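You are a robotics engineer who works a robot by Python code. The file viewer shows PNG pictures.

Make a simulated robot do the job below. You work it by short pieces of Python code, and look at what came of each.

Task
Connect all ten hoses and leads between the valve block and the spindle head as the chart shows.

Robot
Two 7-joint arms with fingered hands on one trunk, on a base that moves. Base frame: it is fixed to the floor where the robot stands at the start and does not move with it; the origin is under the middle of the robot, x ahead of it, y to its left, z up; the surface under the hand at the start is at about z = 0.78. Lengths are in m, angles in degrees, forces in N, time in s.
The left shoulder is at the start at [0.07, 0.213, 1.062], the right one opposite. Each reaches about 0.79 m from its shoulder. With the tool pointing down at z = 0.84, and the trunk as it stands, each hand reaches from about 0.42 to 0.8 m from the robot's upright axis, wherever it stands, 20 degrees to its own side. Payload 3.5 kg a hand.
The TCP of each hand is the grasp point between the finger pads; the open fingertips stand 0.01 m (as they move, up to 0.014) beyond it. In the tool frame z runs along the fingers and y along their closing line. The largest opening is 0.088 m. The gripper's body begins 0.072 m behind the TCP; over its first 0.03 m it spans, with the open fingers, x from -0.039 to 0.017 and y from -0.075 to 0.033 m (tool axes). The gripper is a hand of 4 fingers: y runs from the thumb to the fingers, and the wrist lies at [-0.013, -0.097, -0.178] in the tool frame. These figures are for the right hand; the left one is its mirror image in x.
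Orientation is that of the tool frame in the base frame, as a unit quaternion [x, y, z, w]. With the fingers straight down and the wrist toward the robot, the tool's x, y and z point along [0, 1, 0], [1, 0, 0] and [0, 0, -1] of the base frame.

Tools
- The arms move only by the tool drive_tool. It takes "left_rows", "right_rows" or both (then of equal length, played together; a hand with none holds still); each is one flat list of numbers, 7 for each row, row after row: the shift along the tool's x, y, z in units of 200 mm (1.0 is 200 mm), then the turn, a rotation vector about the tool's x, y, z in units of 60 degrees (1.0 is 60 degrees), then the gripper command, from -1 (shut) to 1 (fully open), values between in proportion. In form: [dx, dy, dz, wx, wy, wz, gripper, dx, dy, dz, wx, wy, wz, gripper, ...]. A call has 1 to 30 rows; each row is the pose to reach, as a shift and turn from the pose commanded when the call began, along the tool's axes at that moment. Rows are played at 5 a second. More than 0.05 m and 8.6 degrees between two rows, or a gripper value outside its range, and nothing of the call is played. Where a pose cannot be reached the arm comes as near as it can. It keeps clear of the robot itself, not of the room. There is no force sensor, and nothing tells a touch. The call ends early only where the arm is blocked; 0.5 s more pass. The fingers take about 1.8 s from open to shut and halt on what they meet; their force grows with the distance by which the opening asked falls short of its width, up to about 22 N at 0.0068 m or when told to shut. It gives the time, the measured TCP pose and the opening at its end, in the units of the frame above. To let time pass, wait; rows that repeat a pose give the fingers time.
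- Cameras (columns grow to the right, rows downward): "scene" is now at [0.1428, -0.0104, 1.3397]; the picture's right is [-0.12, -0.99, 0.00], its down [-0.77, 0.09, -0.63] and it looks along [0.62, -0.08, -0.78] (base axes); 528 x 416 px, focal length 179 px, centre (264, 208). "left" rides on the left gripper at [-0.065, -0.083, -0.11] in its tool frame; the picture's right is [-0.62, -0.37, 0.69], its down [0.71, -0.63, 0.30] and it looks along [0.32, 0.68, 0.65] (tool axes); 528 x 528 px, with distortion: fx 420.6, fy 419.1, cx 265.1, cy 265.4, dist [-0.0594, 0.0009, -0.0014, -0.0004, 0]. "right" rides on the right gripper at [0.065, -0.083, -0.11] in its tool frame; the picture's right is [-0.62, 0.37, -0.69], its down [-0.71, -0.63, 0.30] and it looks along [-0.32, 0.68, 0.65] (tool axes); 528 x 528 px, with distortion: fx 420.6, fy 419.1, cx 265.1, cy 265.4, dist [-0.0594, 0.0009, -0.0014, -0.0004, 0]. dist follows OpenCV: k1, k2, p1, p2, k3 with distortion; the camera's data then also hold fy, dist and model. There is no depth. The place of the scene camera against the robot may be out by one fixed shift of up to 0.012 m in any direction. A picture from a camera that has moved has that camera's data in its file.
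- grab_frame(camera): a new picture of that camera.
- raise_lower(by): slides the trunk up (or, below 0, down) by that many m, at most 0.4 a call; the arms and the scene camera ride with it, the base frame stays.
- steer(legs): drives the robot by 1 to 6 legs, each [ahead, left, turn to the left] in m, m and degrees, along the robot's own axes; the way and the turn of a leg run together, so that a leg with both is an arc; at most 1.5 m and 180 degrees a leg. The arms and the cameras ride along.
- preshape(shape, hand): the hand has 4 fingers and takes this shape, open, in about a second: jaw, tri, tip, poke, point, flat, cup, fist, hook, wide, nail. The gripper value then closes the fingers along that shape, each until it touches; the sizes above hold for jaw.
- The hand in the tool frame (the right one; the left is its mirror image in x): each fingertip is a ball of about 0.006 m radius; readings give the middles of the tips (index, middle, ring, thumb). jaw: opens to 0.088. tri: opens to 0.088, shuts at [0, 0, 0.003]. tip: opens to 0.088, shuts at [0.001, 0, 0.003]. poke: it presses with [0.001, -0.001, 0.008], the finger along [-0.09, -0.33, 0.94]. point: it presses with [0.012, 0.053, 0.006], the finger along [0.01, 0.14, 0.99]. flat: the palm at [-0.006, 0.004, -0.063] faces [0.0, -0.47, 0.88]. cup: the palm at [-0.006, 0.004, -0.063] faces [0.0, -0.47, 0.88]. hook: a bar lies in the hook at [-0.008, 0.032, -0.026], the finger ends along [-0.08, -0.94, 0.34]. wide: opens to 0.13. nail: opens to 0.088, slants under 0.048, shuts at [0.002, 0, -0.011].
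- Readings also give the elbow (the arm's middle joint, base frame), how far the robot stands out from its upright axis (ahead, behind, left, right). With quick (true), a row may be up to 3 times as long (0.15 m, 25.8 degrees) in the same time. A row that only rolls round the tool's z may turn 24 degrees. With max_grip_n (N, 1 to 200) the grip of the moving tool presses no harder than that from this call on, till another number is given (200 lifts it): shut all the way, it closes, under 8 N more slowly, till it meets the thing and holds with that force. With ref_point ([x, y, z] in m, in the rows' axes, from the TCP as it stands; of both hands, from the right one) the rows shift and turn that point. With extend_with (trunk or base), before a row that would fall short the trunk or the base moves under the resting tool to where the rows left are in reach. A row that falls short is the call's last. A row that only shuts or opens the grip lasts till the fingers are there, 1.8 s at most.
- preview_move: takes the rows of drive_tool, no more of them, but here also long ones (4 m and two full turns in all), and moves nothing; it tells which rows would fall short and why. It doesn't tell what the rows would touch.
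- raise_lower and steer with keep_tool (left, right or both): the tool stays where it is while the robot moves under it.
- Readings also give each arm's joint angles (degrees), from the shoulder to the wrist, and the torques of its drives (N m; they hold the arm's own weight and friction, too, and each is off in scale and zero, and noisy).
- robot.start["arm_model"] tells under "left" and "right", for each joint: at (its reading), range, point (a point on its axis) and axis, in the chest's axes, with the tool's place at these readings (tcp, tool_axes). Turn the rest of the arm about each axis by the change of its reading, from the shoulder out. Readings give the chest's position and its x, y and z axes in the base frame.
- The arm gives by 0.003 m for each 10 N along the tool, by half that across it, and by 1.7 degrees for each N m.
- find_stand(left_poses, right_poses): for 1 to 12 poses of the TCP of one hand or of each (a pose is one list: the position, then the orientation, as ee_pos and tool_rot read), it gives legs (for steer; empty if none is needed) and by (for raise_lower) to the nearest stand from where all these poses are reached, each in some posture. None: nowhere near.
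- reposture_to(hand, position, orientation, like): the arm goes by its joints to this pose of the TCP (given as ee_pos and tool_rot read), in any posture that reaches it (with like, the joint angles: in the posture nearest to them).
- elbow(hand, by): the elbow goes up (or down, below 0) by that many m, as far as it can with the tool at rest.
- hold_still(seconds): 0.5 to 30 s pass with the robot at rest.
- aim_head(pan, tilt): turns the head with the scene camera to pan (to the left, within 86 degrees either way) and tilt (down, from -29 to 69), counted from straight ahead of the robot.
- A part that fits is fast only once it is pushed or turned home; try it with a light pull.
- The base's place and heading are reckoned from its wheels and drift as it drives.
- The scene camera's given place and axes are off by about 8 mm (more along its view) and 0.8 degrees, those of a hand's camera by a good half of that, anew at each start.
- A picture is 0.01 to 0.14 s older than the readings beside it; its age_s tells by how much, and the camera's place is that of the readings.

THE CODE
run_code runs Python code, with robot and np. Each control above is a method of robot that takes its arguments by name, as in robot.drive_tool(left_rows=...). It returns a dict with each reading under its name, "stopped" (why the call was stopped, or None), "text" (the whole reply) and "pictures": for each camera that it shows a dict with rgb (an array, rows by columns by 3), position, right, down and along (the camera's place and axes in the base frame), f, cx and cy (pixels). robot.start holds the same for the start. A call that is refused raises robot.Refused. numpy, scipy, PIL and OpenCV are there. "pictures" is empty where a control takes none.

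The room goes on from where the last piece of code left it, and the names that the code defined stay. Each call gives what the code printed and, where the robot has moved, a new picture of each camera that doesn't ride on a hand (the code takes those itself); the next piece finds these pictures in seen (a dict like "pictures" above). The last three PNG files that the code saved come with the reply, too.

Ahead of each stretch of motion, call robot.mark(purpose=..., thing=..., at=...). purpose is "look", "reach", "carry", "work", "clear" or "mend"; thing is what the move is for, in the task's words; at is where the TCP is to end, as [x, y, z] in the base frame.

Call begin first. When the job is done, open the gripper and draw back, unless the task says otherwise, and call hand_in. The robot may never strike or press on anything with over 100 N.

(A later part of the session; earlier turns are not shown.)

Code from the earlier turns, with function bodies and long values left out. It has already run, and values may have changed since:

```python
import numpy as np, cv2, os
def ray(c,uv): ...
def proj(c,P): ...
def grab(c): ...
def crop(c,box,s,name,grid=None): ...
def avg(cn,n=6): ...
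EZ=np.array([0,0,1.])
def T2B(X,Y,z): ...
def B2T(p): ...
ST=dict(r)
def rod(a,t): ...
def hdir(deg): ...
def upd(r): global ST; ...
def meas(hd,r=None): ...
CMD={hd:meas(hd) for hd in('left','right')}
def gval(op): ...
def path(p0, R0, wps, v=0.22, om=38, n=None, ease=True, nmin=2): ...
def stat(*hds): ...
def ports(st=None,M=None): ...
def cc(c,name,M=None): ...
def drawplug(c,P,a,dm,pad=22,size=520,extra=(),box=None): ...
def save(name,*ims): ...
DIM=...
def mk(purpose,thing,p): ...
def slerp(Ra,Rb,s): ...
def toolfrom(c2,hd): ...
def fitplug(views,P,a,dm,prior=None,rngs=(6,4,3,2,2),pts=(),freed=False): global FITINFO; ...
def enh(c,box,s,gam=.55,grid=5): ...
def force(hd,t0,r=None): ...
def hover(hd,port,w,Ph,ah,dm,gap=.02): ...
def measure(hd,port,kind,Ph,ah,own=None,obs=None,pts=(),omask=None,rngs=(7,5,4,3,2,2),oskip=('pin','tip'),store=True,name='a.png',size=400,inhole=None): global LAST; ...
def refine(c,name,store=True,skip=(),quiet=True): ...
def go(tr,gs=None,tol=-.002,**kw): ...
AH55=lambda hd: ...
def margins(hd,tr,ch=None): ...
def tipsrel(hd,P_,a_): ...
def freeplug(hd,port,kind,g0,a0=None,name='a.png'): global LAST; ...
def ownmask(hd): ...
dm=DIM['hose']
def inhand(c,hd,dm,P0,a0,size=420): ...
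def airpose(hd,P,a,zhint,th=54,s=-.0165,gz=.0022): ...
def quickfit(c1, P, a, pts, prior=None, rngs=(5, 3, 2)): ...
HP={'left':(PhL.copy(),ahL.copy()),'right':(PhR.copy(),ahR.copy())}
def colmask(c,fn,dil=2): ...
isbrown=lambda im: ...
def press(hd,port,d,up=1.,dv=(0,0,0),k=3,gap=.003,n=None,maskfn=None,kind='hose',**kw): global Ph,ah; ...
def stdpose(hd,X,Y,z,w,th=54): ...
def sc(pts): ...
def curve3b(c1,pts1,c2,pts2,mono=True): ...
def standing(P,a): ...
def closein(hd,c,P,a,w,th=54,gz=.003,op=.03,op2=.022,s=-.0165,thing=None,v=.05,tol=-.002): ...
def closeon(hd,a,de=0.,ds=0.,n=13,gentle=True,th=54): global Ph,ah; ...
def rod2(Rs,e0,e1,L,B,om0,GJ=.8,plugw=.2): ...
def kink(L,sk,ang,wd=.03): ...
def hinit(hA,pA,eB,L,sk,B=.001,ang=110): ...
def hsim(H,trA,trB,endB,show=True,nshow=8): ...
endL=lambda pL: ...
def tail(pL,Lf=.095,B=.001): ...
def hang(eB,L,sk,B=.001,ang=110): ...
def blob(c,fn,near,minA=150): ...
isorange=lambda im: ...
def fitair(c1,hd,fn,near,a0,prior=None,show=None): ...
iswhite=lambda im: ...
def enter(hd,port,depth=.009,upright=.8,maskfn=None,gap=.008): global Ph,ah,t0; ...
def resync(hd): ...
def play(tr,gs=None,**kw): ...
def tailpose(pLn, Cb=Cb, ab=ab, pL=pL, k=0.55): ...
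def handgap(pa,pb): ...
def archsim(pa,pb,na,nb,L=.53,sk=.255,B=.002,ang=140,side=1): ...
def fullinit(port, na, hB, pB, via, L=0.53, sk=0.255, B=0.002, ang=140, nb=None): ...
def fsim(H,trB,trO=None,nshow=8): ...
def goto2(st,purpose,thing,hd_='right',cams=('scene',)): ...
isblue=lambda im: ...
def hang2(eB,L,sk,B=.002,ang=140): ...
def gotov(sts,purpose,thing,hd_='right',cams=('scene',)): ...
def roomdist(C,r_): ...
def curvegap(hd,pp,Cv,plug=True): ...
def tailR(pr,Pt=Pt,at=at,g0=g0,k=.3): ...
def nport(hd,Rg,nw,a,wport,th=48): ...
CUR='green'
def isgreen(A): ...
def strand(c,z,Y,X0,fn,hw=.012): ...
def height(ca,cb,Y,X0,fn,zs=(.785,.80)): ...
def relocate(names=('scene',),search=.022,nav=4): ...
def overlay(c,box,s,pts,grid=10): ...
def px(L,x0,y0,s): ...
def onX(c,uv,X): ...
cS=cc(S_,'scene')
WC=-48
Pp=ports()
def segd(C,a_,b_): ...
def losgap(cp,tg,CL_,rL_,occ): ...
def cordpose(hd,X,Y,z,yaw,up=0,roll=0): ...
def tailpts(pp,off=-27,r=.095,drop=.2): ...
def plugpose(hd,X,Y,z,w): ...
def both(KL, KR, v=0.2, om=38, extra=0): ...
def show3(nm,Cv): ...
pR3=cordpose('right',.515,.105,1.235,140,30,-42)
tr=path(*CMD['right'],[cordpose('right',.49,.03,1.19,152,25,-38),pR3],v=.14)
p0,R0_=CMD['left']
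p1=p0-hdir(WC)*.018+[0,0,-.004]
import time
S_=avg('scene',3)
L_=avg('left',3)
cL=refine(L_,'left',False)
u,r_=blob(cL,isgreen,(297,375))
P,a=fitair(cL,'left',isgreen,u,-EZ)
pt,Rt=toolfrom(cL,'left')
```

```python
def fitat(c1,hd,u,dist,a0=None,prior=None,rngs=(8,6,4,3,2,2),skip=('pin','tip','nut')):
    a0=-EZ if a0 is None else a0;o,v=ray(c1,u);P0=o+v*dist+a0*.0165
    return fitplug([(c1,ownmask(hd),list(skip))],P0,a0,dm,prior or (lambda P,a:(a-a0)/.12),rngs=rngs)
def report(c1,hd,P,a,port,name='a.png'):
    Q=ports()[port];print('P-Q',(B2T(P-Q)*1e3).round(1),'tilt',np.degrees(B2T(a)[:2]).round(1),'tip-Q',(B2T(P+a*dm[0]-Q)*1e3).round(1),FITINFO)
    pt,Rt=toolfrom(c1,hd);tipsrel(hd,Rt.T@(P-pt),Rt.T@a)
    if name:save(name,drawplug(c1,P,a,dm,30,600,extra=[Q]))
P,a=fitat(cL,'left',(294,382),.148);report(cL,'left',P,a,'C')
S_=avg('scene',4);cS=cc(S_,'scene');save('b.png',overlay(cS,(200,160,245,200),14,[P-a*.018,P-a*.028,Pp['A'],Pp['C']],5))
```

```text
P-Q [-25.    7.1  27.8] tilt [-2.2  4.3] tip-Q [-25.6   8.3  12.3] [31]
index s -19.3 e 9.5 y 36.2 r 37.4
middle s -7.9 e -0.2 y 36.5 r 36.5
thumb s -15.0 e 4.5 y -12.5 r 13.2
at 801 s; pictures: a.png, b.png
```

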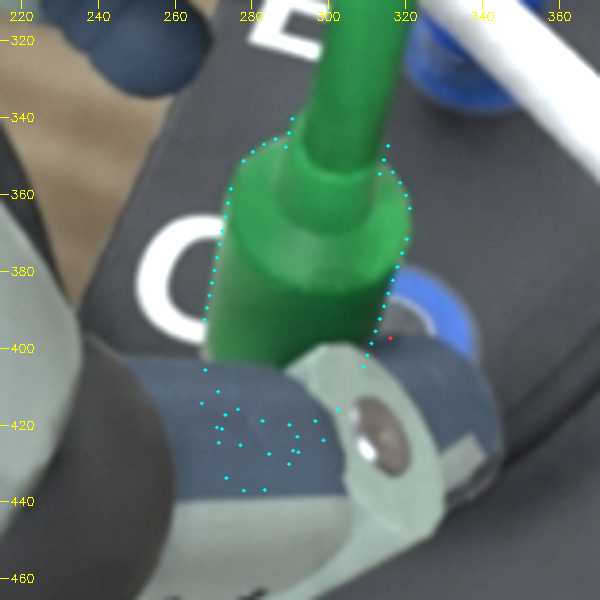

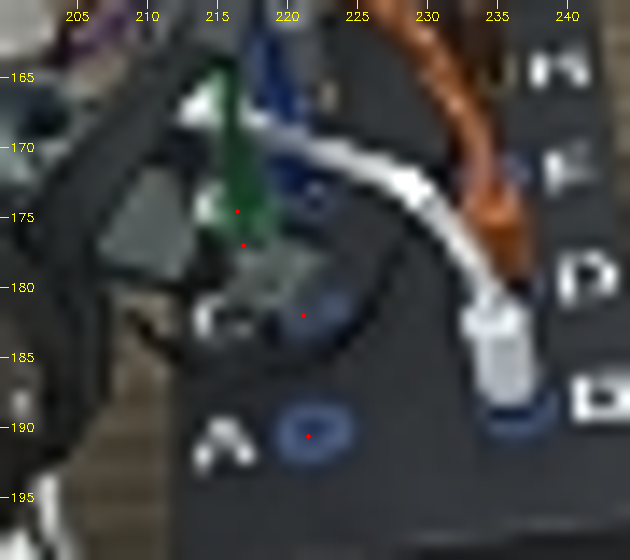

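```python
def tipgeo(hd,P_,a_):
    e=np.cross(a_,[0,1,0]);e/=np.linalg.norm(e);e*=np.sign(e[2]);y=np.cross(e,a_);y*=np.sign(y[1]);F=np.array(ST[hd+'_fingertips'])[[0,1,3]]-P_
    return F@a_,F@e,F@y
p0,R0_=CMD['left'];e_=np.cross(a,R0_[:,1]);e_/=np.linalg.norm(e_);e_*=np.sign(e_@R0_[:,2])
p1=p0-e_*.0045+[0,0,.005];pr,Rr=CMD['right']
mk('mend','green hose plug',p1)
play({'left':path(p0,R0_,[(p1,R0_)],n=4),'right':path(pr,Rr,[(pr+T2B(.008,0,.004),Rr)],n=4)},{'left':[gval(.036),gval(.03),gval(.025),gval(.021)]});stat('left')
time.sleep(.8)
L_=avg('left',2);cL=refine(L_,'left',False)
P,a=fitplug([(cL,ownmask('left'),['pin','tip','nut'])],P+R0_[:,1]*.007+[0,0,.004],a,dm,lambda P_,a_:(a_-a)/.12,rngs=(12,8,6,4,3,2,2));report(cL,'left',P,a,'C')
```

```text
left T [0.5098 0.1462 0.9453] err mm [0.2 0.7 0.8] deg 0.43 open 0.0228 q [120.0, 30.4, 58.8, 107.0, 50.1, 36.1, 42.9] elb [0.21 0.4  1.18]
l:A,F 0.6mm/0.1px P-Q [-36.5   6.6  54.6] tilt [-2.8  1.6] tip-Q [-37.2   7.1  39.1] [7]
index s 0.9 e 13.3 y 38.5 r 40.8
middle s 11.7 e 3.5 y 38.7 r 38.9
thumb s 6.7 e 7.3 y 5.8 r 9.3
at 804 s; pictures: scene, a.png
```

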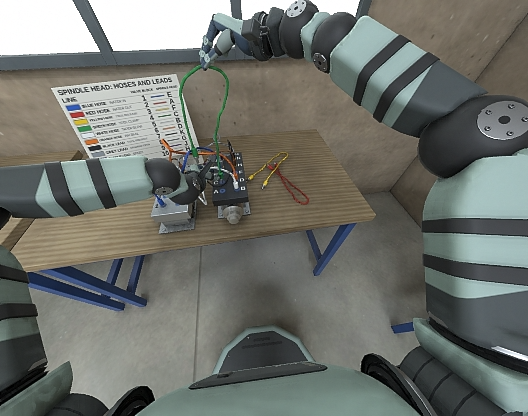

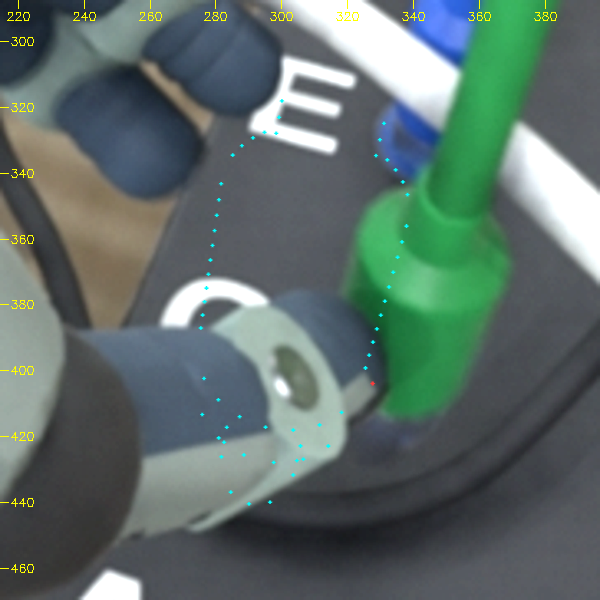

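```python
L_=avg('left',3);cL=refine(L_,'left',False)
P,a=fitat(cL,'left',(341,384),.148);report(cL,'left',P,a,'C',None)
S_=avg('scene',4);cS=cc(S_,'scene');save('a.png',L_['rgb'],drawplug(cL,P,a,dm,30,528,extra=[Pp['C']]),overlay(cS,(200,160,245,200),12,[P-a*.018,P-a*.028,Pp['A'],Pp['C']],5))
```

```text
l:A,F 0.7mm/0.1px P-Q [-16.6  -3.3  27.2] tilt [-0.9  1.5] tip-Q [-16.8  -2.9  11.7] [20]
index s -24.6 e -8.3 y 30.6 r 31.8
middle s -14.1 e -18.3 y 30.5 r 35.6
thumb s -19.7 e -14.4 y -2.2 r 14.6
at 804 s; pictures: a.png
```

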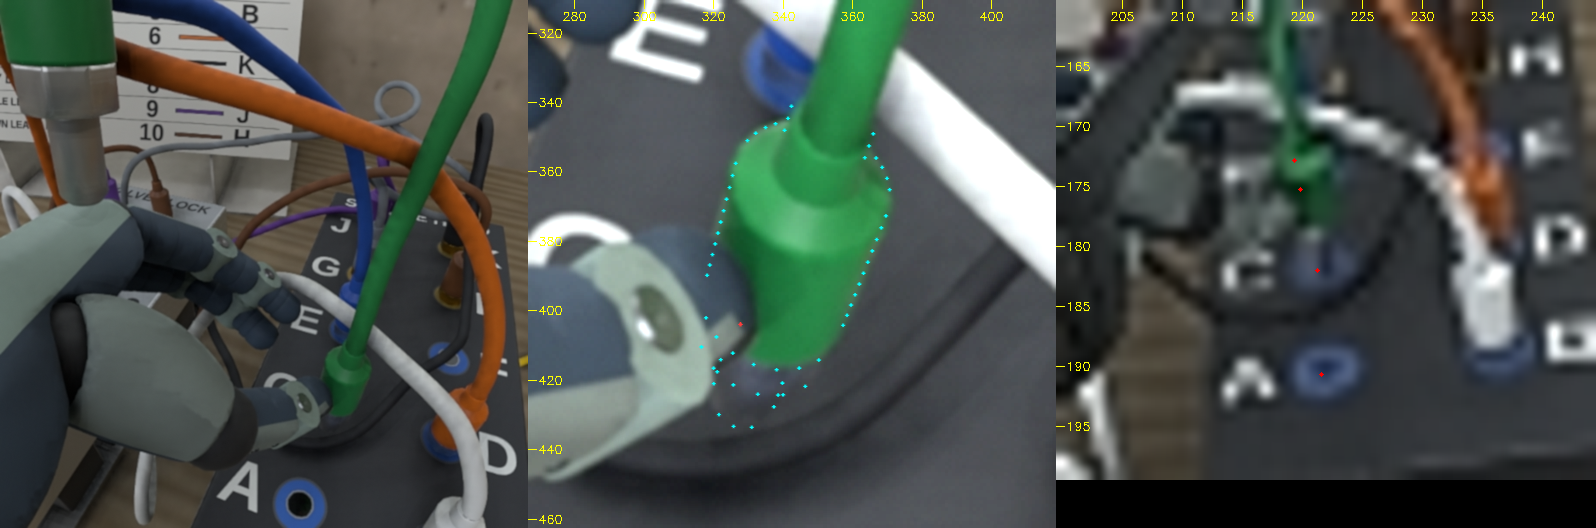

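```python
def isfinger(A):
    A=A.astype(float);return (A[...,2]>1.22*A[...,0])&(A[...,2]>1.05*A[...,1])&(A[...,2]<1.9*A[...,0])
def silh(c,P,a):
    # filled outline of the coloured part of a plug, sub-pixel
    e1=np.cross(a,[1,0,0]);e1/=np.linalg.norm(e1);e2=np.cross(a,e1);t=np.linspace(0,2*np.pi,48,endpoint=False);ring=np.cos(t)[:,None]*e1+np.sin(t)[:,None]*e2
    pts=np.vstack([P+a*s+ring*r for s,r in ((-dm[2],dm[4]),(-dm[2]-dm[3],dm[4]))]);return proj(c,pts)
save('a.png',crop(L_,(300,325,390,445),7,None,grid=10))
for d0 in (.148,.154,.16,.166):
    P,a=fitat(cL,'left',(343,381),d0,rngs=(4,3,2,2));print(d0,round(np.linalg.norm(P-.0165*a-cL['position']),4),end=' ');report(cL,'left',P,a,'C',None)
```

```text
0.148 0.1493 P-Q [-16.3  -3.3  26.9] tilt [-0.7  1.6] tip-Q [-16.5  -2.8  11.5] [20]
index s -24.8 e -8.5 y 30.5 r 31.6
middle s -14.3 e -18.5 y 30.3 r 35.5
thumb s -20.0 e -14.6 y -2.4 r 14.8
0.154 0.149 P-Q [-16.6  -3.3  27.1] tilt [-1.3  1.5] tip-Q [-17.   -2.9  11.6] [20]
index s -24.9 e -8.4 y 30.5 r 31.7
middle s -14.3 e -18.4 y 30.5 r 35.6
thumb s -19.7 e -14.5 y -2.3 r 14.7
0.16 0.1494 P-Q [-16.2  -3.2  26.9] tilt [-0.7  1.8] tip-Q [-16.4  -2.7  11.4] [20]
index s -24.9 e -8.5 y 30.4 r 31.6
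middle s -14.3 e -18.5 y 30.3 r 35.5
thumb s -20.1 e -14.6 y -2.5 r 14.8
0.166 0.1498 P-Q [-15.9  -3.2  26.6] tilt [-0.5  1.7] tip-Q [-16.   -2.8  11.1] [20]
index s -25.1 e -8.7 y 30.2 r 31.5
middle s -14.6 e -18.7 y 30.1 r 35.4
thumb s -20.4 e -14.8 y -2.6 r 15.1
at 804 s; pictures: a.png
```

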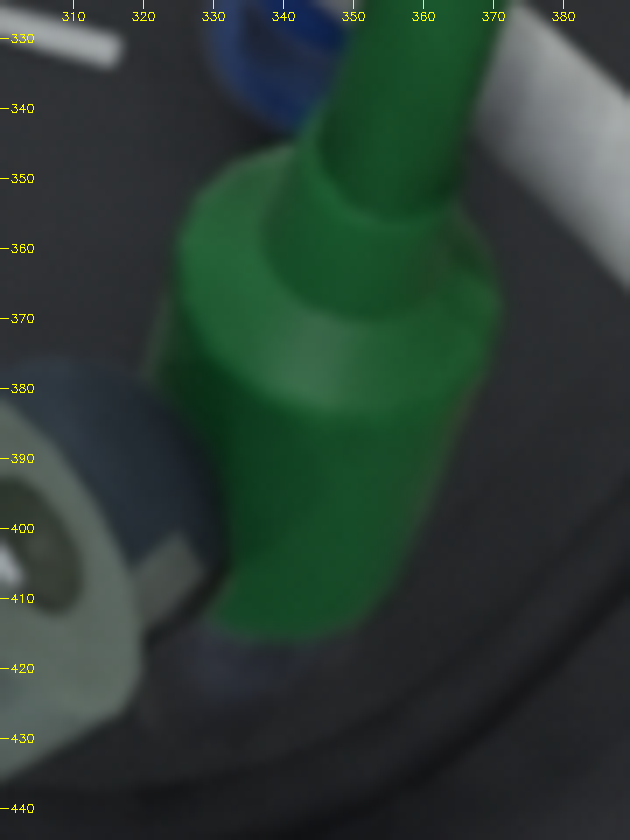

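```python
pt,Rt=toolfrom(cL,'left');p0,R0_=CMD['left'];pr,Rr=CMD['right']
pg,Rg=airpose('left',Pp['C']+[0,0,.027],-EZ,hdir(-52),th=47,s=-.0165,gz=.003)
pg,Rg=p0+(pg-pt),Rg@Rt.T@R0_
trL=[(p0,R0_)]*2+path(p0,R0_,[(pg,Rg)],n=5);trR=path(pr,Rr,[(pr+T2B(.018,.005,0),Rr)],n=7)
mk('mend','green hose plug',pg);go({'left':trL,'right':trR},{'left':[gval(.048)]});stat('left')
time.sleep(1.5)
L_=avg('left',2);cL=refine(L_,'left',False);save('a.png',L_['rgb'],enh(crop(L_,(240,290,360,430),4,None,grid=10)) if 0 else crop(L_,(240,290,360,430),4,None,grid=10))
```

```text
rows 7 near: {'l-plugs': (16, 6)}
left T [0.5221 0.1296 0.9421] err mm [-2.   0.2  1.3] deg 0.18 open 0.0481 q [119.0, 28.1, 58.4, 101.7, 45.6, 31.7, 35.7] elb [0.21 0.38 1.18]
l:F 0.5mm/0.0px
at 807 s; pictures: scene, a.png
```

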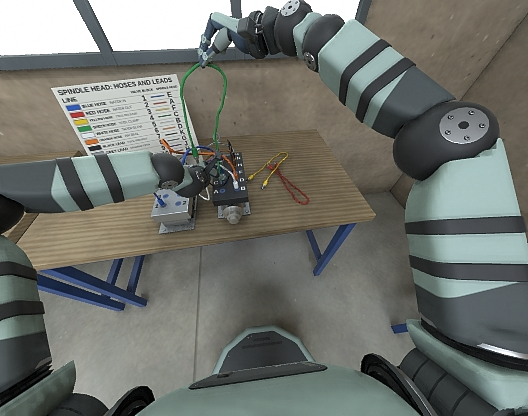

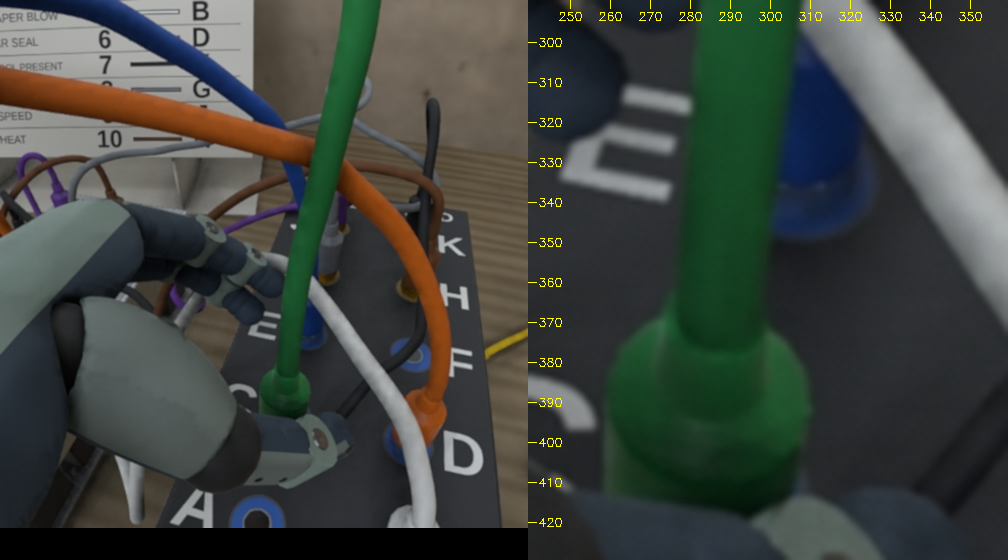

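```python
L_=avg('left',3);cL=refine(L_,'left',False)
for d0 in (.14,.148):
    P,a=fitat(cL,'left',(283,409),d0,rngs=(6,4,3,2,2));print(d0,round(np.linalg.norm(P-.0165*a-cL['position']),4),end=' ');report(cL,'left',P,a,'C')
```

```text
l:F 0.5mm/0.0px 0.14 0.1346 P-Q [-24.1  -2.5  31.3] tilt [-3.5  2.5] tip-Q [-25.   -1.8  15.8] [27]
index s -21.2 e 16.4 y 50.0 r 52.6
middle s -10.0 e 6.8 y 48.6 r 49.1
thumb s -15.1 e 9.4 y -11.5 r 14.8
0.148 0.1346 P-Q [-23.9  -2.5  31.3] tilt [-3.3  2.5] tip-Q [-24.8  -1.8  15.8] [27]
index s -20.9 e 16.4 y 50.0 r 52.6
middle s -9.8 e 6.8 y 48.6 r 49.1
thumb s -15.1 e 9.4 y -11.5 r 14.9
at 807 s; pictures: a.png
```

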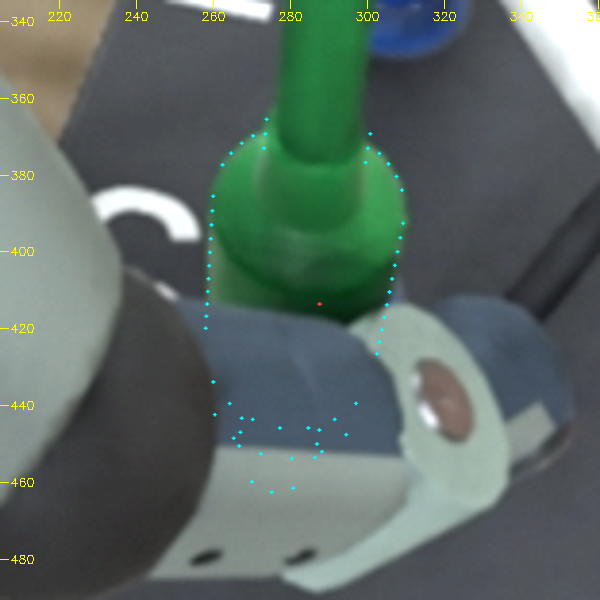

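```python
pt,Rt=toolfrom(cL,'left');p0,R0_=CMD['left'];pr,Rr=CMD['right']
e_=np.cross(a,R0_[:,1]);e_/=np.linalg.norm(e_);e_*=np.sign(e_@R0_[:,2]);y_=R0_[:,1]
N=6;ops=np.linspace(.048,.019,N+1)[1:];trL=[(p0-y_*(.048-o)/2*1.08-e_*.0065*(i+1)/N+[0,0,.0015*(i+1)/N],R0_) for i,o in enumerate(ops)]
trR=path(pr,Rr,[(pr+T2B(-.02,.003,0),Rr)],n=N)
mk('mend','green hose plug',trL[-1][0]);play({'left':trL,'right':trR},{'left':[gval(o) for o in ops]});stat('left')
time.sleep(.6)
L_=avg('left',2);cL=refine(L_,'left',False);save('b.png',L_['rgb'])
P,a=fitplug([(cL,ownmask('left'),['pin','tip','nut'])],P,a,dm,lambda P_,a_:(a_-a)/.12,rngs=(12,8,6,4,3,2,2));report(cL,'left',P,a,'C')
```

```text
left T [0.5078 0.1243 0.9425] err mm [-0.1 -0.5 -0.3] deg 0.06 open 0.0185 q [120.1, 27.9, 59.1, 105.3, 48.6, 33.1, 39.7] elb [0.21 0.38 1.19]
l:A 1.4mm/0.0px P-Q [-22.6  -0.9  26.1] tilt [-3.5  0.3] tip-Q [-23.5  -0.8  10.7] [25]
index s -24.3 e 11.7 y 16.6 r 20.3
middle s -14.3 e 2.4 y 18.5 r 18.7
thumb s -18.5 e 7.4 y -13.6 r 15.5
at 810 s; pictures: scene, b.png, a.png
```

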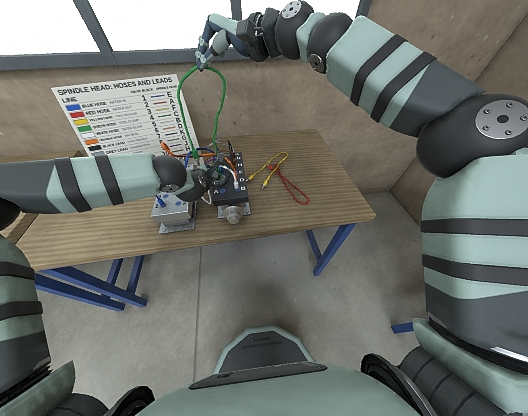

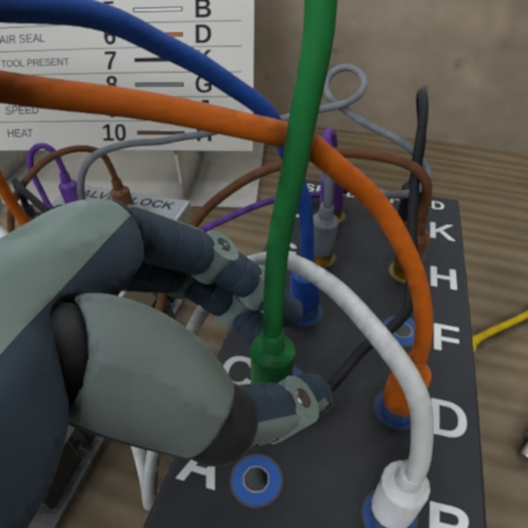

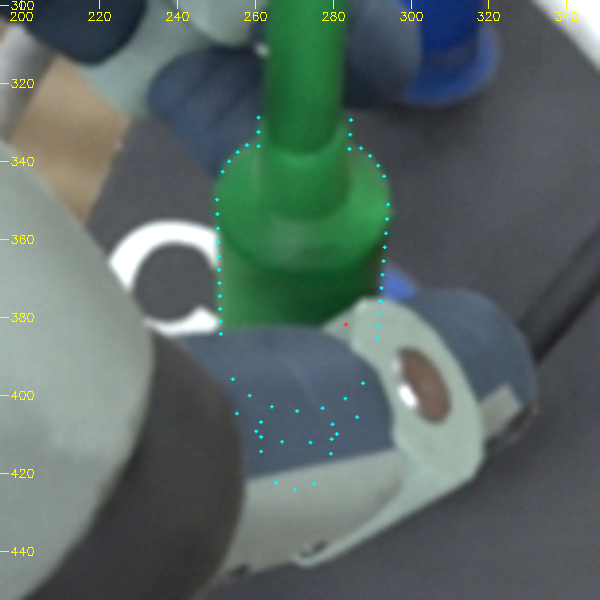

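```python
p0,R0_=CMD['left'];p1=p0-e_*.006-[0,0,.003]-y_*.0012
play({'left':path(p0,R0_,[(p1,R0_)],n=3)});time.sleep(.5)
L_=avg('left',2);cL=refine(L_,'left',False)
P,a=fitplug([(cL,ownmask('left'),['pin','tip','nut'])],P,a,dm,lambda P_,a_:(a_-a)/.12,rngs=(12,8,6,4,3,2,2));report(cL,'left',P,a,'C')
pt,Rt=toolfrom(cL,'left');print('theta',np.degrees(np.arctan2((Rt.T@a)[0],(Rt.T@a)[2])),(Rt.T@a)[1])
```

```text
l:A 1.3mm/0.0px P-Q [-24.2  -0.5  28.4] tilt [-4.   1.4] tip-Q [-25.3  -0.1  13. ] [34]
index s -20.2 e 7.4 y 16.4 r 18.0
middle s -10.7 e -2.7 y 17.4 r 17.6
thumb s -14.6 e 0.9 y -14.9 r 14.9
theta 50.80043062675598 -0.0393135464393216
at 811 s; pictures: scene, a.png
```

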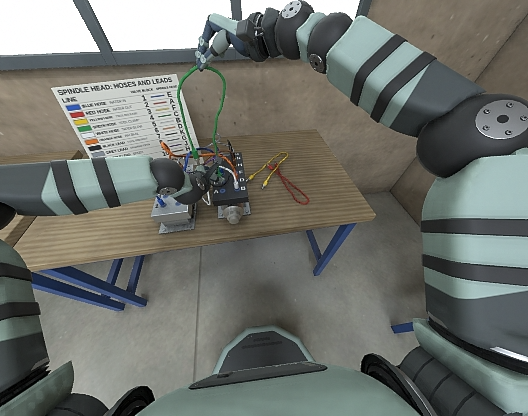

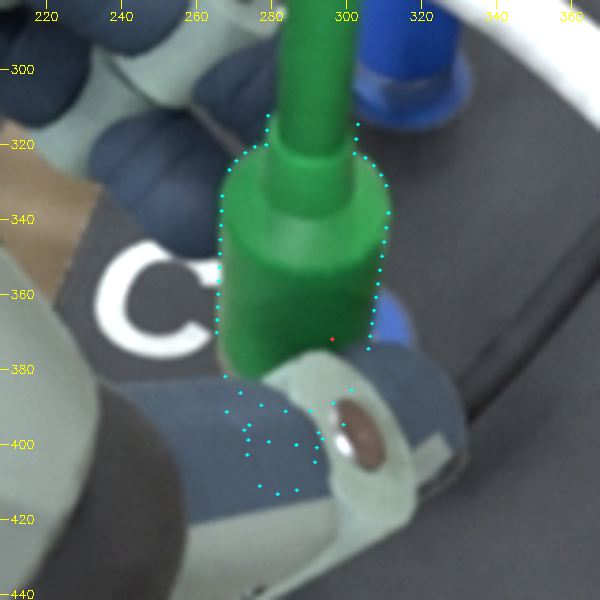

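```python
measure2=measure
def measure1(hd,port,kind,Ph,ah,own=None,rngs=(7,5,4,3,2,2),name='a.png',size=500,inhole=None,**kw):
    global LAST
    dm=DIM[kind];own=own or grab(hd);co=refine(own,hd,False);p,R=toolfrom(co,hd);Q=ports()[port];P0=p+R@Ph;a0=R@ah
    def fing(P,a):
        s_,e_,y_=tipgeo(hd,R.T@(P-p),R.T@a);r_=np.hypot(e_,y_);return np.r_[(r_[1]-r_[0]-.0003)/.0004,((r_[0]+r_[1])/2-r_[2]-.0008)/.0004]
    if inhole is not None:
        a0=-EZ;P0=Q+[0,0,inhole]
        pr=lambda P,a:np.r_[(P+a*(Q[2]-P[2])/a[2]-Q)[:2]/.0004,(P[2]-P0[2])/.004,(a-a0)/.04,fing(P,a)/2]
    else: pr=lambda P,a:np.r_[(P-P0)/.003,(a-a0)/.08,((R.T@a)[1]+.05)/.06,fing(P,a)]
    P,a=fitplug([(co,ownmask(hd),['pin','tip','nut','ring'])],P0,a0,dm,pr,rngs=rngs);tip=P+a*dm[0]
    print('tip-port T mm',(B2T(tip-Q)*1e3).round(1),'nut gap',round((P[2]-Q[2])*1e3,1),'tilt',np.degrees(B2T(a)[:2]).round(1),'in hand',(R.T@(P-p)*1e3).round(1),(R.T@a).round(3),FITINFO)
    LAST=dict(own=own,co=co,p=p,R=R,P=P,a=a,Q=Q,hd=hd,dm=dm,cmd=CMD[hd])
    if name:save(name,drawplug(co,P,a,dm,30,size,extra=[Q]),own['rgb'])
    return R.T@(P-p),R.T@a
def measure(*a_,**k_): return (measure1 if NOOBS else measure2)(*a_,**k_)
NOOBS=True
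p0,R0_=CMD['left'];ax=R0_[:,1];best_=None
for sg in (1,-1):
    R1_=rod(ax,sg*np.radians(3.5))@R0_;th_=np.degrees(np.arctan2((R1_.T@a)[0],(R1_.T@a)[2]))
    if th_<50:Rn=R1_;print(th_)
CMDs=CMD['left'];pn=p0+(R0_-Rn)@np.array([0,0,.003])-e_*.0020-[0,0,0]
mk('mend','green hose plug',pn)
play({'left':[(p0+(pn-p0)*f,slerp(R0_,Rn,f)) for f in (.5,1,1,1)]},{'left':[gval(.019),gval(.018),gval(.014),-1]},max_grip_n=6)
play({'left':[(pn,Rn)]*2},{'left':[-1]},max_grip_n=14)
c=grab('left');t=np.radians(47);a0=np.array([np.sin(t),0,np.cos(t)]);Ph,ah,im=inhand(c,'left',dm,np.array([0,-.0003,.003])+.0155*a0,a0);tipsrel('left',Ph,ah);HP['left']=(Ph.copy(),ah.copy());print(ST['left_opening'])
if ST['left_opening']>.009:
    pLh=hover('left','C',-54,Ph,ah,dm,gap=.012);pr,Rr=CMD['right']
    mk('carry','green hose to port C',pLh[0]);play({'left':path(*CMD['left'],[pLh],n=4),'right':path(pr,Rr,[(pr+T2B(.012,0,-.006),Rr)],n=4)})
    Ph,ah=measure('left','C','hose',Ph,ah);tipsrel('left',Ph,ah);print(ST['left_opening'])
save('b.png',im)
```

```text
47.40155545489258
axis at grip [-4.2 -2.3  3.1] theta 39.7 [28]
index s -20.5 e 1.3 y 12.3 r 12.4
middle s -10.9 e -7.5 y 7.7 r 10.8
thumb s -16.7 e -3.1 y -9.9 r 10.3
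0.0094
l:A 0.8mm/0.0px tip-port T mm [ 0.1 -1.5 10.5] nut gap 26.0 tilt [ 3.7 -0.8] in hand [ 7.7 -1.8 18.5] [0.594 0.065 0.802] [28]
index s -21.4 e 2.2 y 11.1 r 11.3
middle s -11.1 e -8.5 y 8.7 r 12.2
thumb s -18.3 e -4.3 y -9.6 r 10.5
0.0078
at 816 s; pictures: scene, a.png, b.png
```

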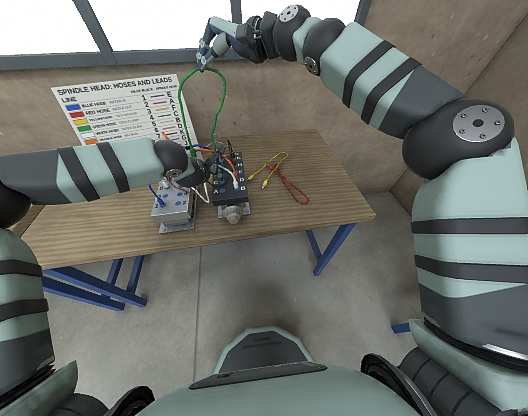

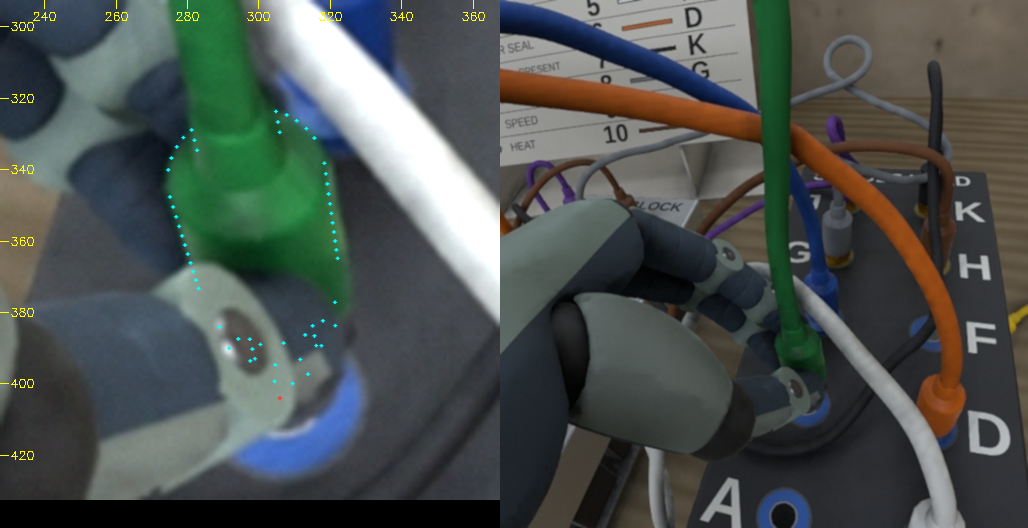

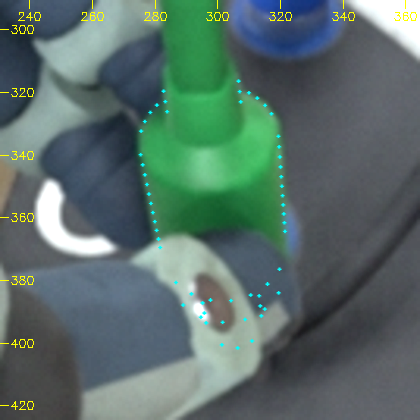

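```python
L_=grab('left');print([k for k in L_]);r=upd(robot.preview_move(left_rows=[0,0,0,0,0,0,-1])) if 0 else None
save('a.png',L_['rgb'],crop(L_,(240,290,400,450),3.3,None,grid=20))
```

```text
['position', 'right', 'down', 'along', 'f', 'cx', 'cy', 'fy', 'dist', 'model', 'age_s', 'rgb']
at 817 s; pictures: a.png
```

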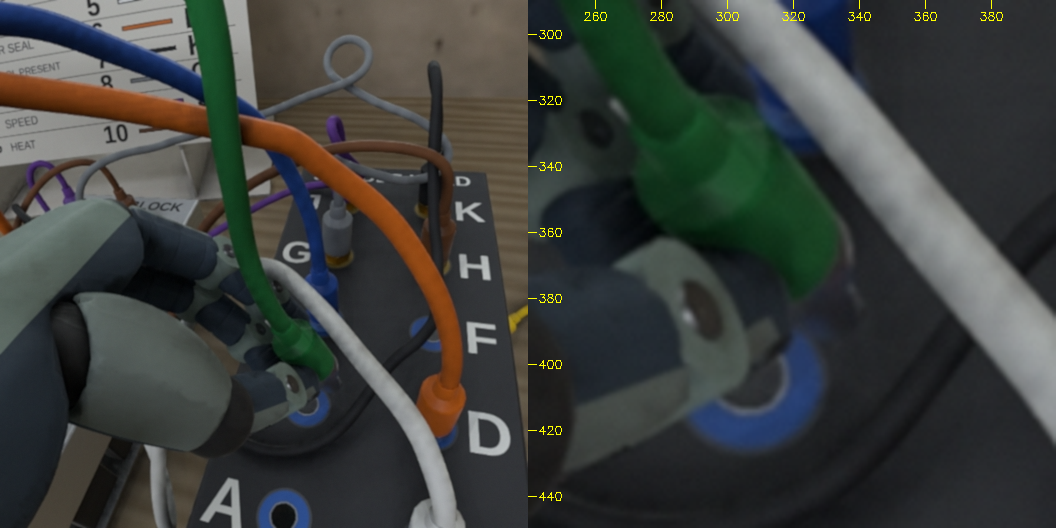

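```python
r=robot.grab_frame(camera='left');print([k for k in r]);print(r.get('left_opening'),r.get('left_fingertips'),r.get('time_s'))
L_=avg('left',3);cL=refine(L_,'left',False)
P0,a0=quickfit(cL,LAST['P'],LAST['a'],[(.0125,(334,381)),(-.0275,(297,341)),(-.0375,(283,322)),(-.008,(320,364))])
P,a=fitplug([(cL,ownmask('left'),['pin','tip','nut'])],P0,a0,dm,lambda P_,a_:(a_-a0)/.3,rngs=(8,6,4,3,2,2),pts=[(cL,.0125,np.array((334,381)),1.5)]);report(cL,'left',P,a,'C')
save('b.png',enh(crop(L_,(290,340,360,430),8,None,grid=10)) if 0 else np.clip(crop(L_,(290,340,360,430),8,None,grid=10).astype(float)*2.2,0,255).astype(np.uint8))
```

```text
['stopped', 'text', 'taken', 'pictures']
None None None
l:A,C 0.8mm/0.2px P-Q [ 0.9 -7.4 30.2] tilt [  9.2 -15.3] tip-Q [  3.4 -11.5  15.5] [28]
index s -18.6 e 0.8 y 12.0 r 12.0
middle s -11.3 e -12.3 y 10.4 r 16.1
thumb s -15.8 e -6.7 y -8.4 r 10.7
at 817 s; pictures: a.png, b.png
```

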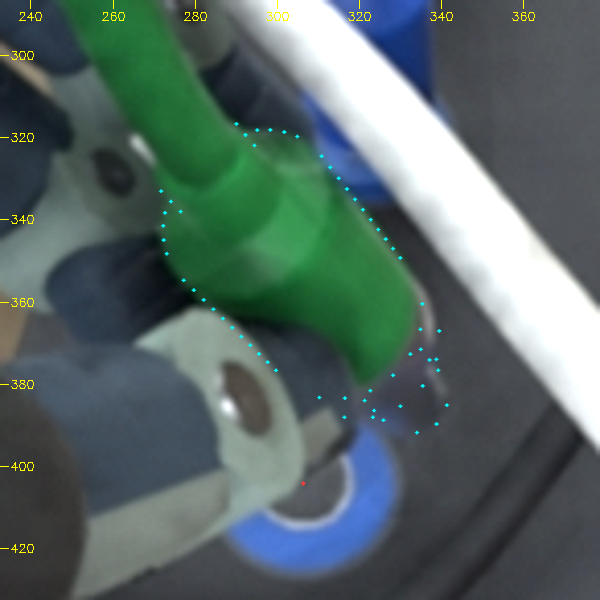

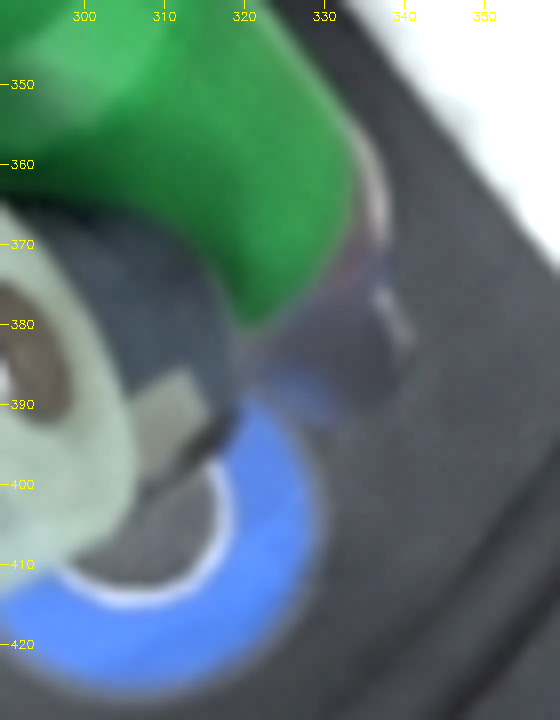

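```python
Q=ports()['C'];ball=P+a*.0125;o,v=ray(cL,proj(cL,ball));print(B2T(v).round(2))
p0,R0_=CMD['left'];pr,Rr=CMD['right']
d1=Q+[0,0,.001]-v*.008-ball;print((B2T(d1)*1e3).round(1))
mk('mend','green hose plug into port C',p0+d1)
play({'left':path(p0,R0_,[(p0+d1,R0_)],n=3),'right':path(pr,Rr,[(pr+T2B(-.005,.005,d1[2]),Rr)],n=3)});t0=np.array(ST['left_joint torques']);print(ST['left_opening'])
L_=avg('left',2);cL=refine(L_,'left',False)
P,a=fitplug([(cL,ownmask('left'),['pin','tip','nut'])],P+d1,a,dm,lambda P_,a_:(a_-a)/.3,rngs=(8,6,4,3,2,2));report(cL,'left',P,a,'C')
save('b.png',np.clip(crop(L_,(290,340,370,430),7,None,grid=10).astype(float)*2.,0,255).astype(np.uint8))
```

```text
[ 0.45  0.09 -0.89]
[ -6.5  10.  -10.2]
0.0043
l:A,C,F 0.4mm/0.1px P-Q [-6.4  2.9 20.8] tilt [  7.6 -12.5] tip-Q [-4.3 -0.5  5.8] [28]
index s -18.0 e 2.8 y 13.2 r 13.5
middle s -13.6 e -13.7 y 1.4 r 13.8
thumb s -14.4 e -6.8 y -6.7 r 9.5
at 818 s; pictures: scene, a.png, b.png
```

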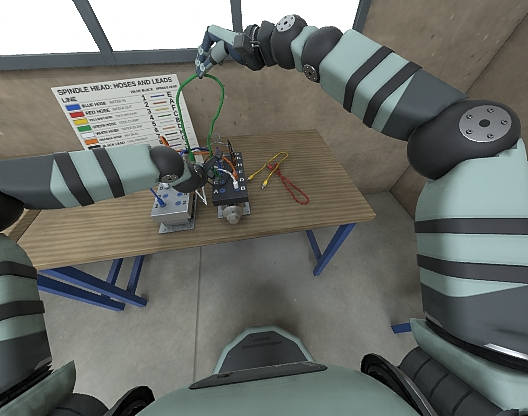

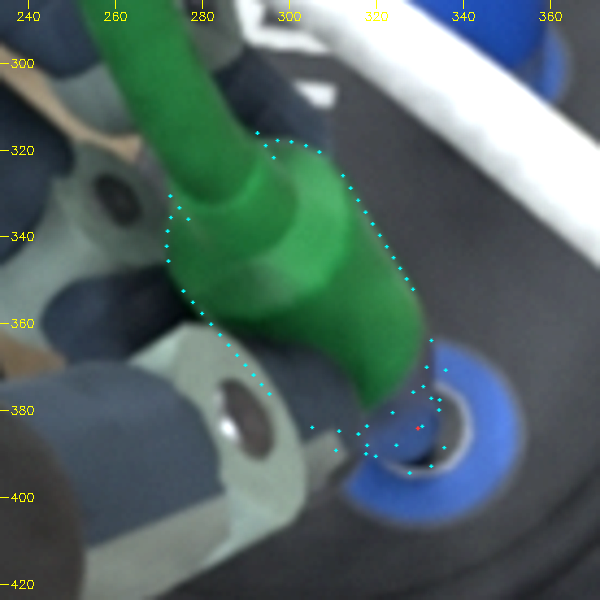

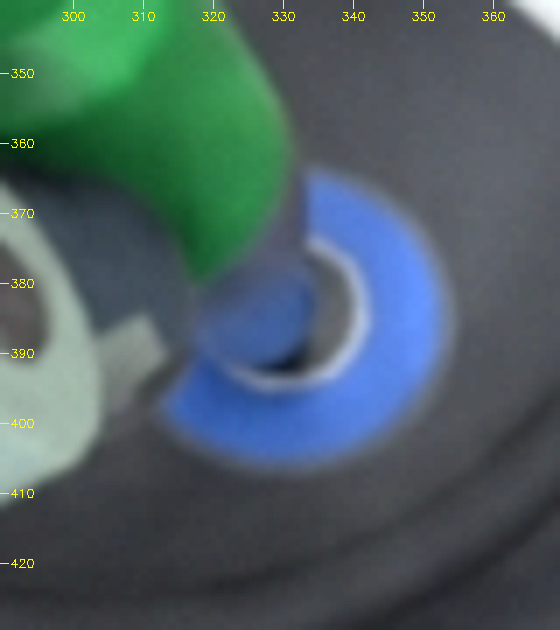

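```python
ball=P+a*.0125;o,v=ray(cL,(324.5,382.5));ball=o+v*((ball-o)@v)
p0,R0_=CMD['left'];pr,Rr=CMD['right']
dA=Q+[0,0,.0005]-v*.005-ball;dB=Q+[0,0,.0005]-ball;dC=dB+[0,0,-.003]+a*.001;print((B2T(dC)*1e3).round(1))
play({'left':[(p0+d,R0_) for d in (dA,(dA+dB)/2,dB,dC)],'right':path(pr,Rr,[(pr+[0,0,dC[2]-.002],Rr)],n=4)});print(ST['left_opening'],force('left',t0))
L_=avg('left',2);cL=refine(L_,'left',False)
P,a=fitplug([(cL,ownmask('left'),['pin','tip','nut'])],P+dC,a,dm,lambda P_,a_:(a_-a)/.3,rngs=(8,6,4,3,2,2));report(cL,'left',P,a,'C')
save('b.png',np.clip(crop(L_,(290,340,370,430),7,None,grid=10).astype(float)*2.,0,255).astype(np.uint8))
```

```text
[  4.4  -1.3 -12.5]
0.0044 [-1.7  1.2  9.5]
l:A,C,F 0.6mm/0.3px P-Q [-3.5  2.1 14.4] tilt [  0.4 -17.6] tip-Q [-3.4 -2.7 -0.4] [28]
index s -19.5 e 2.6 y 13.3 r 13.5
middle s -12.5 e -14.0 y -0.6 r 14.0
thumb s -14.1 e -7.0 y -5.2 r 8.7
at 821 s; pictures: scene, a.png, b.png
```

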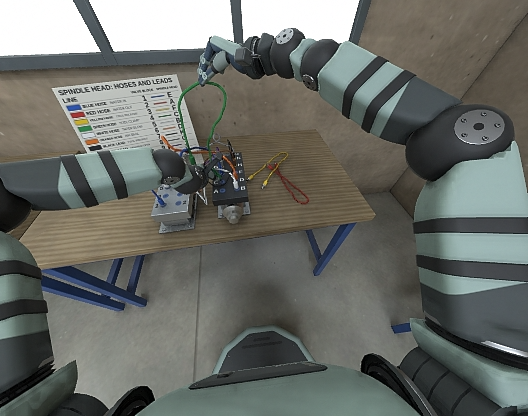

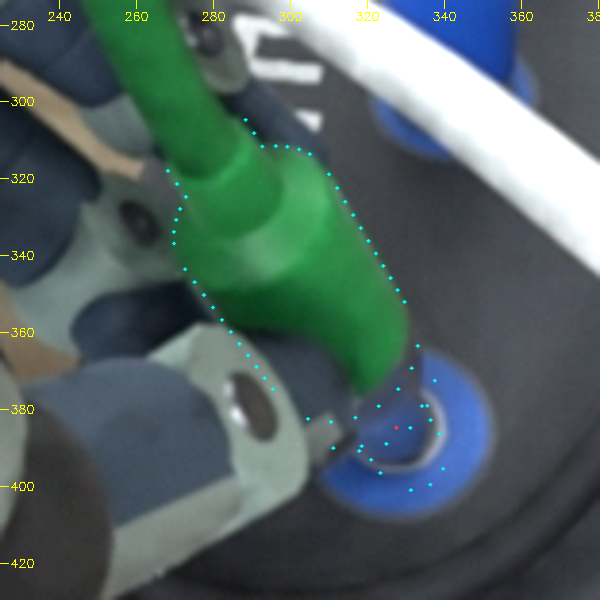

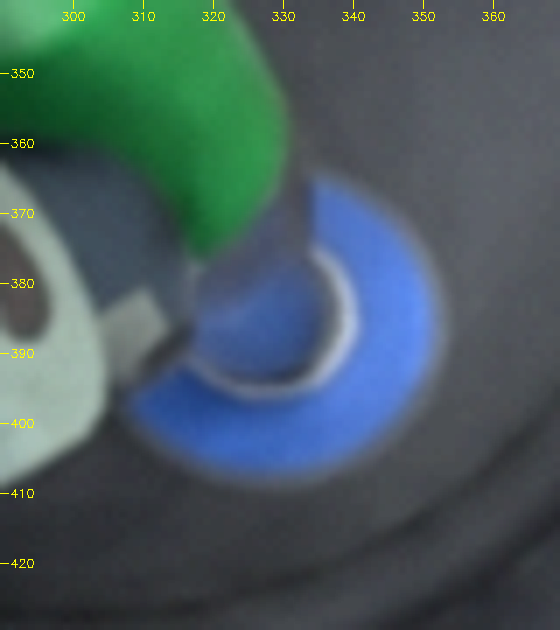

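```python
Pi,ai=fitplug([(cL,ownmask('left'),['pin','tip','nut'])],P,a,dm,lambda P_,a_:np.r_[(P_+a_*.0125-Q)[:2]/.0004,(a_-a)/.3],rngs=(5,4,3,2,2),pts=[(cL,.0125,np.array((326,384.5)),1.5)]);report(cL,'left',Pi,ai,'C')
print((B2T(toolfrom(cL,'left')[0]-CMD['left'][0])*1e3).round(1),(B2T(meas('left')[0]-CMD['left'][0])*1e3).round(1))
S_=avg('scene',6);cS=cc(S_,'scene');save('b.png',L_['rgb'],overlay(cS,(200,160,245,200),13,[Pi-ai*.018,Pi-ai*.028,Pp['A'],Pp['C']],5))
```

```text
P-Q [-1.   3.4 13. ] tilt [  4.2 -15. ] tip-Q [ 0.1 -0.7 -1.9] [28]
index s -19.5 e 2.6 y 11.9 r 12.2
middle s -13.7 e -14.1 y -2.4 r 14.3
thumb s -15.6 e -7.1 y -6.9 r 9.9
[-1.6 -0.3  5.4] [-3.  -0.9  5.6]
at 821 s; pictures: a.png, b.png
```

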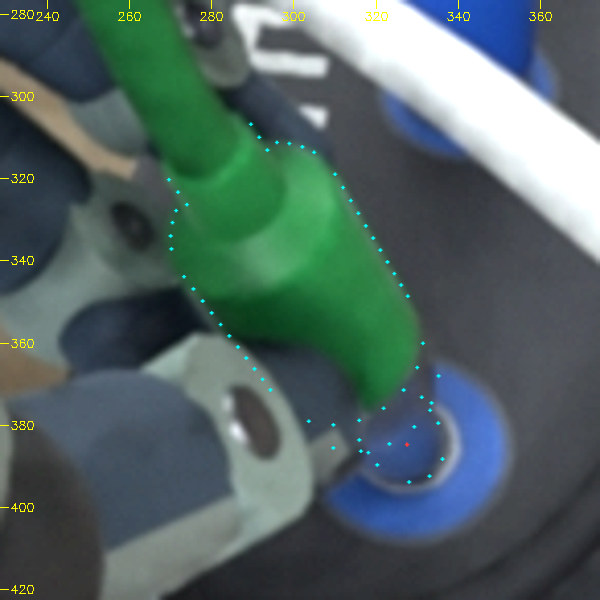

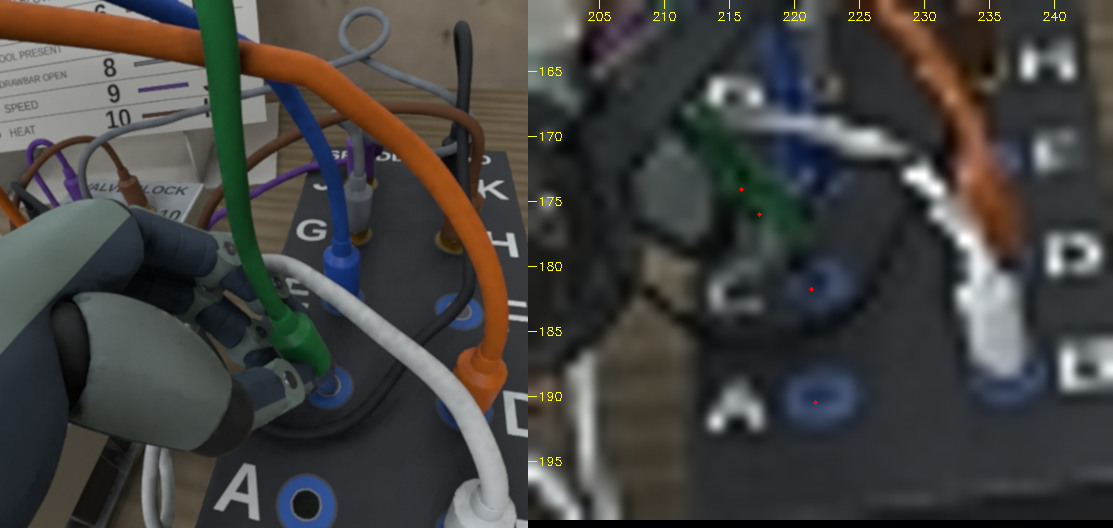

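```python
pt,Rt=toolfrom(cL,'left');LAST=dict(own=L_,co=cL,p=pt,R=Rt,P=Pi,a=ai,Q=Q,hd='left',dm=dm,cmd=CMD['left']);Ph,ah=Rt.T@(Pi-pt),Rt.T@ai
ax=np.cross(ai,-EZ);an=np.arcsin(np.linalg.norm(ax));ax/=np.linalg.norm(ax);p0,R0_=CMD['left']
tr=[(p0+(rod(ax,an*f)-np.eye(3))@(pt-Q)+f*T2B(-.0015,-.0003,0),rod(ax,an*f)@R0_) for f in np.linspace(.2,1,5)]
mk('work','green hose into port C',tr[-1][0]);go({'left':tr});print(ST['left_opening'],force('left',t0))
def holefit(hd,port,Ph,ah,gap,name='a.png'):
    global LAST
    own=avg(hd,2);co=refine(own,hd,False);p,R=toolfrom(co,hd);Q=ports()[port];P0=p+R@Ph;a0=R@ah
    P,a=fitplug([(co,ownmask(hd),['pin','tip','nut'])],P0,a0,dm,lambda P,a:np.r_[(P+a*(Q[2]-P[2])/a[2]-Q)[:2]/.0004,(P[2]-Q[2]-gap)/.005,(a-a0)/.12],rngs=(8,6,4,3,2,2))
    LAST=dict(own=own,co=co,p=p,R=R,P=P,a=a,Q=Q,hd=hd,dm=dm,cmd=CMD[hd]);report(co,hd,P,a,port,None);print('give',(B2T(p-CMD[hd][0])*1e3).round(1))
    save(name,drawplug(co,P,a,dm,30,528,extra=[Q]),own['rgb']);return R.T@(P-p),R.T@a
Ph,ah=holefit('left','C',Ph,ah,.011)
```

```text
rows 5 near: {'l-spindle': (10, 0), 'l-plugs': (16, 4)}
0.0043 [0.6 0.1 2. ]
l:2,A,F 1.0mm/0.1px P-Q [-0.8 -0.6 12.3] tilt [4.2 2.1] tip-Q [ 0.3 -0.  -3.2] [28]
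index s -16.2 e 2.5 y 11.9 r 12.2
middle s -12.3 e -13.8 y -1.9 r 14.0
thumb s -14.5 e -6.8 y -6.2 r 9.2
give [-1.1 -0.7  2.4]
at 822 s; pictures: scene, a.png
```

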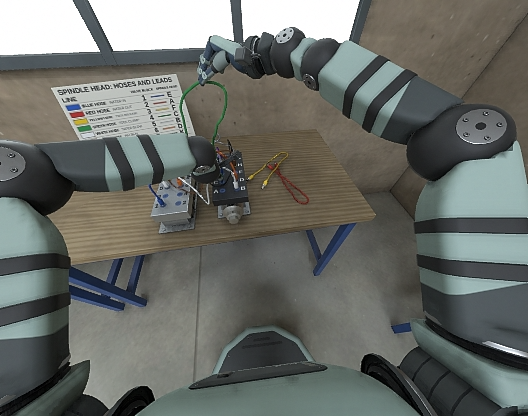

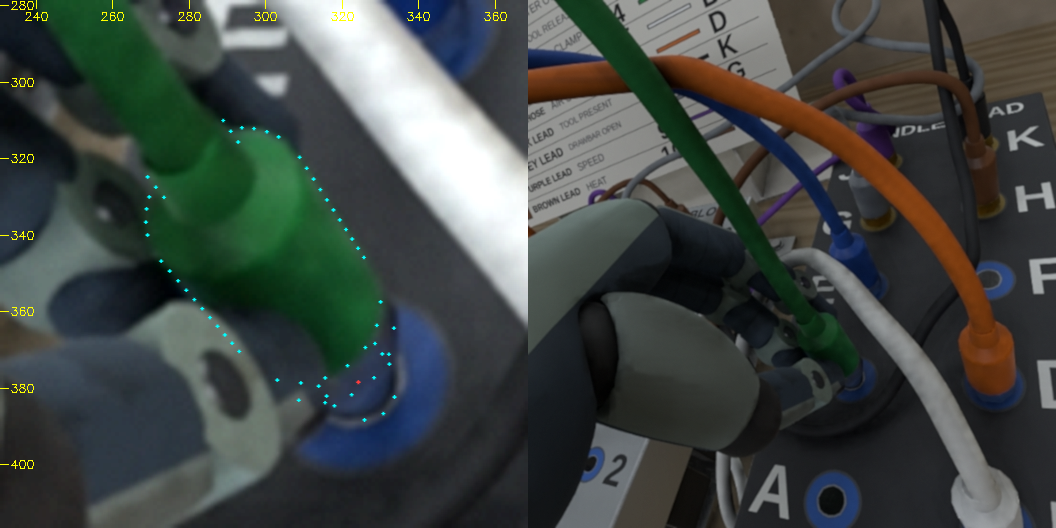

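```python
def push(hd,port,d,up=.7,dv=(0,0,0),k=4,gap=.003,n=None):
    global Ph,ah
    L=LAST;ax=np.cross(L['a'],-EZ);an=up*np.arcsin(np.linalg.norm(ax));ax=ax/max(np.linalg.norm(ax),1e-9);p0,R0_=CMD[hd];tr=[]
    for i in range(k):
        f_=(i+1)/k;dR=rod(ax,an*f_);tr.append((p0+(dR-np.eye(3))@(L['p']-L['Q'])+f_*(T2B(*dv)-[0,0,d]),dR@R0_))
    mk('work',CUR+' hose home in port '+port,tr[-1][0])
    r=play({hd:tr},**({'max_grip_n':n} if n else {}));print('F',force(hd,t0),r[hd+'_opening'])
    Ph,ah=holefit(hd,port,Ph,ah,gap)
push('left','C',.010,up=.6,dv=(-.0005,0,0),gap=.006,n=16)
```

```text
F [-3.   0.5 13.4] 0.0018
l:A,F 1.5mm/0.0px P-Q [-0.5 -0.7 10.5] tilt [3.  3.1] tip-Q [ 0.3  0.2 -4.9] [28]
index s -13.1 e 3.1 y 13.4 r 13.7
middle s -9.4 e -13.4 y -0.1 r 13.4
thumb s -12.8 e -6.7 y -5.7 r 8.8
give [-1.2 -1.1  7.9]
at 824 s; pictures: scene, a.png
```

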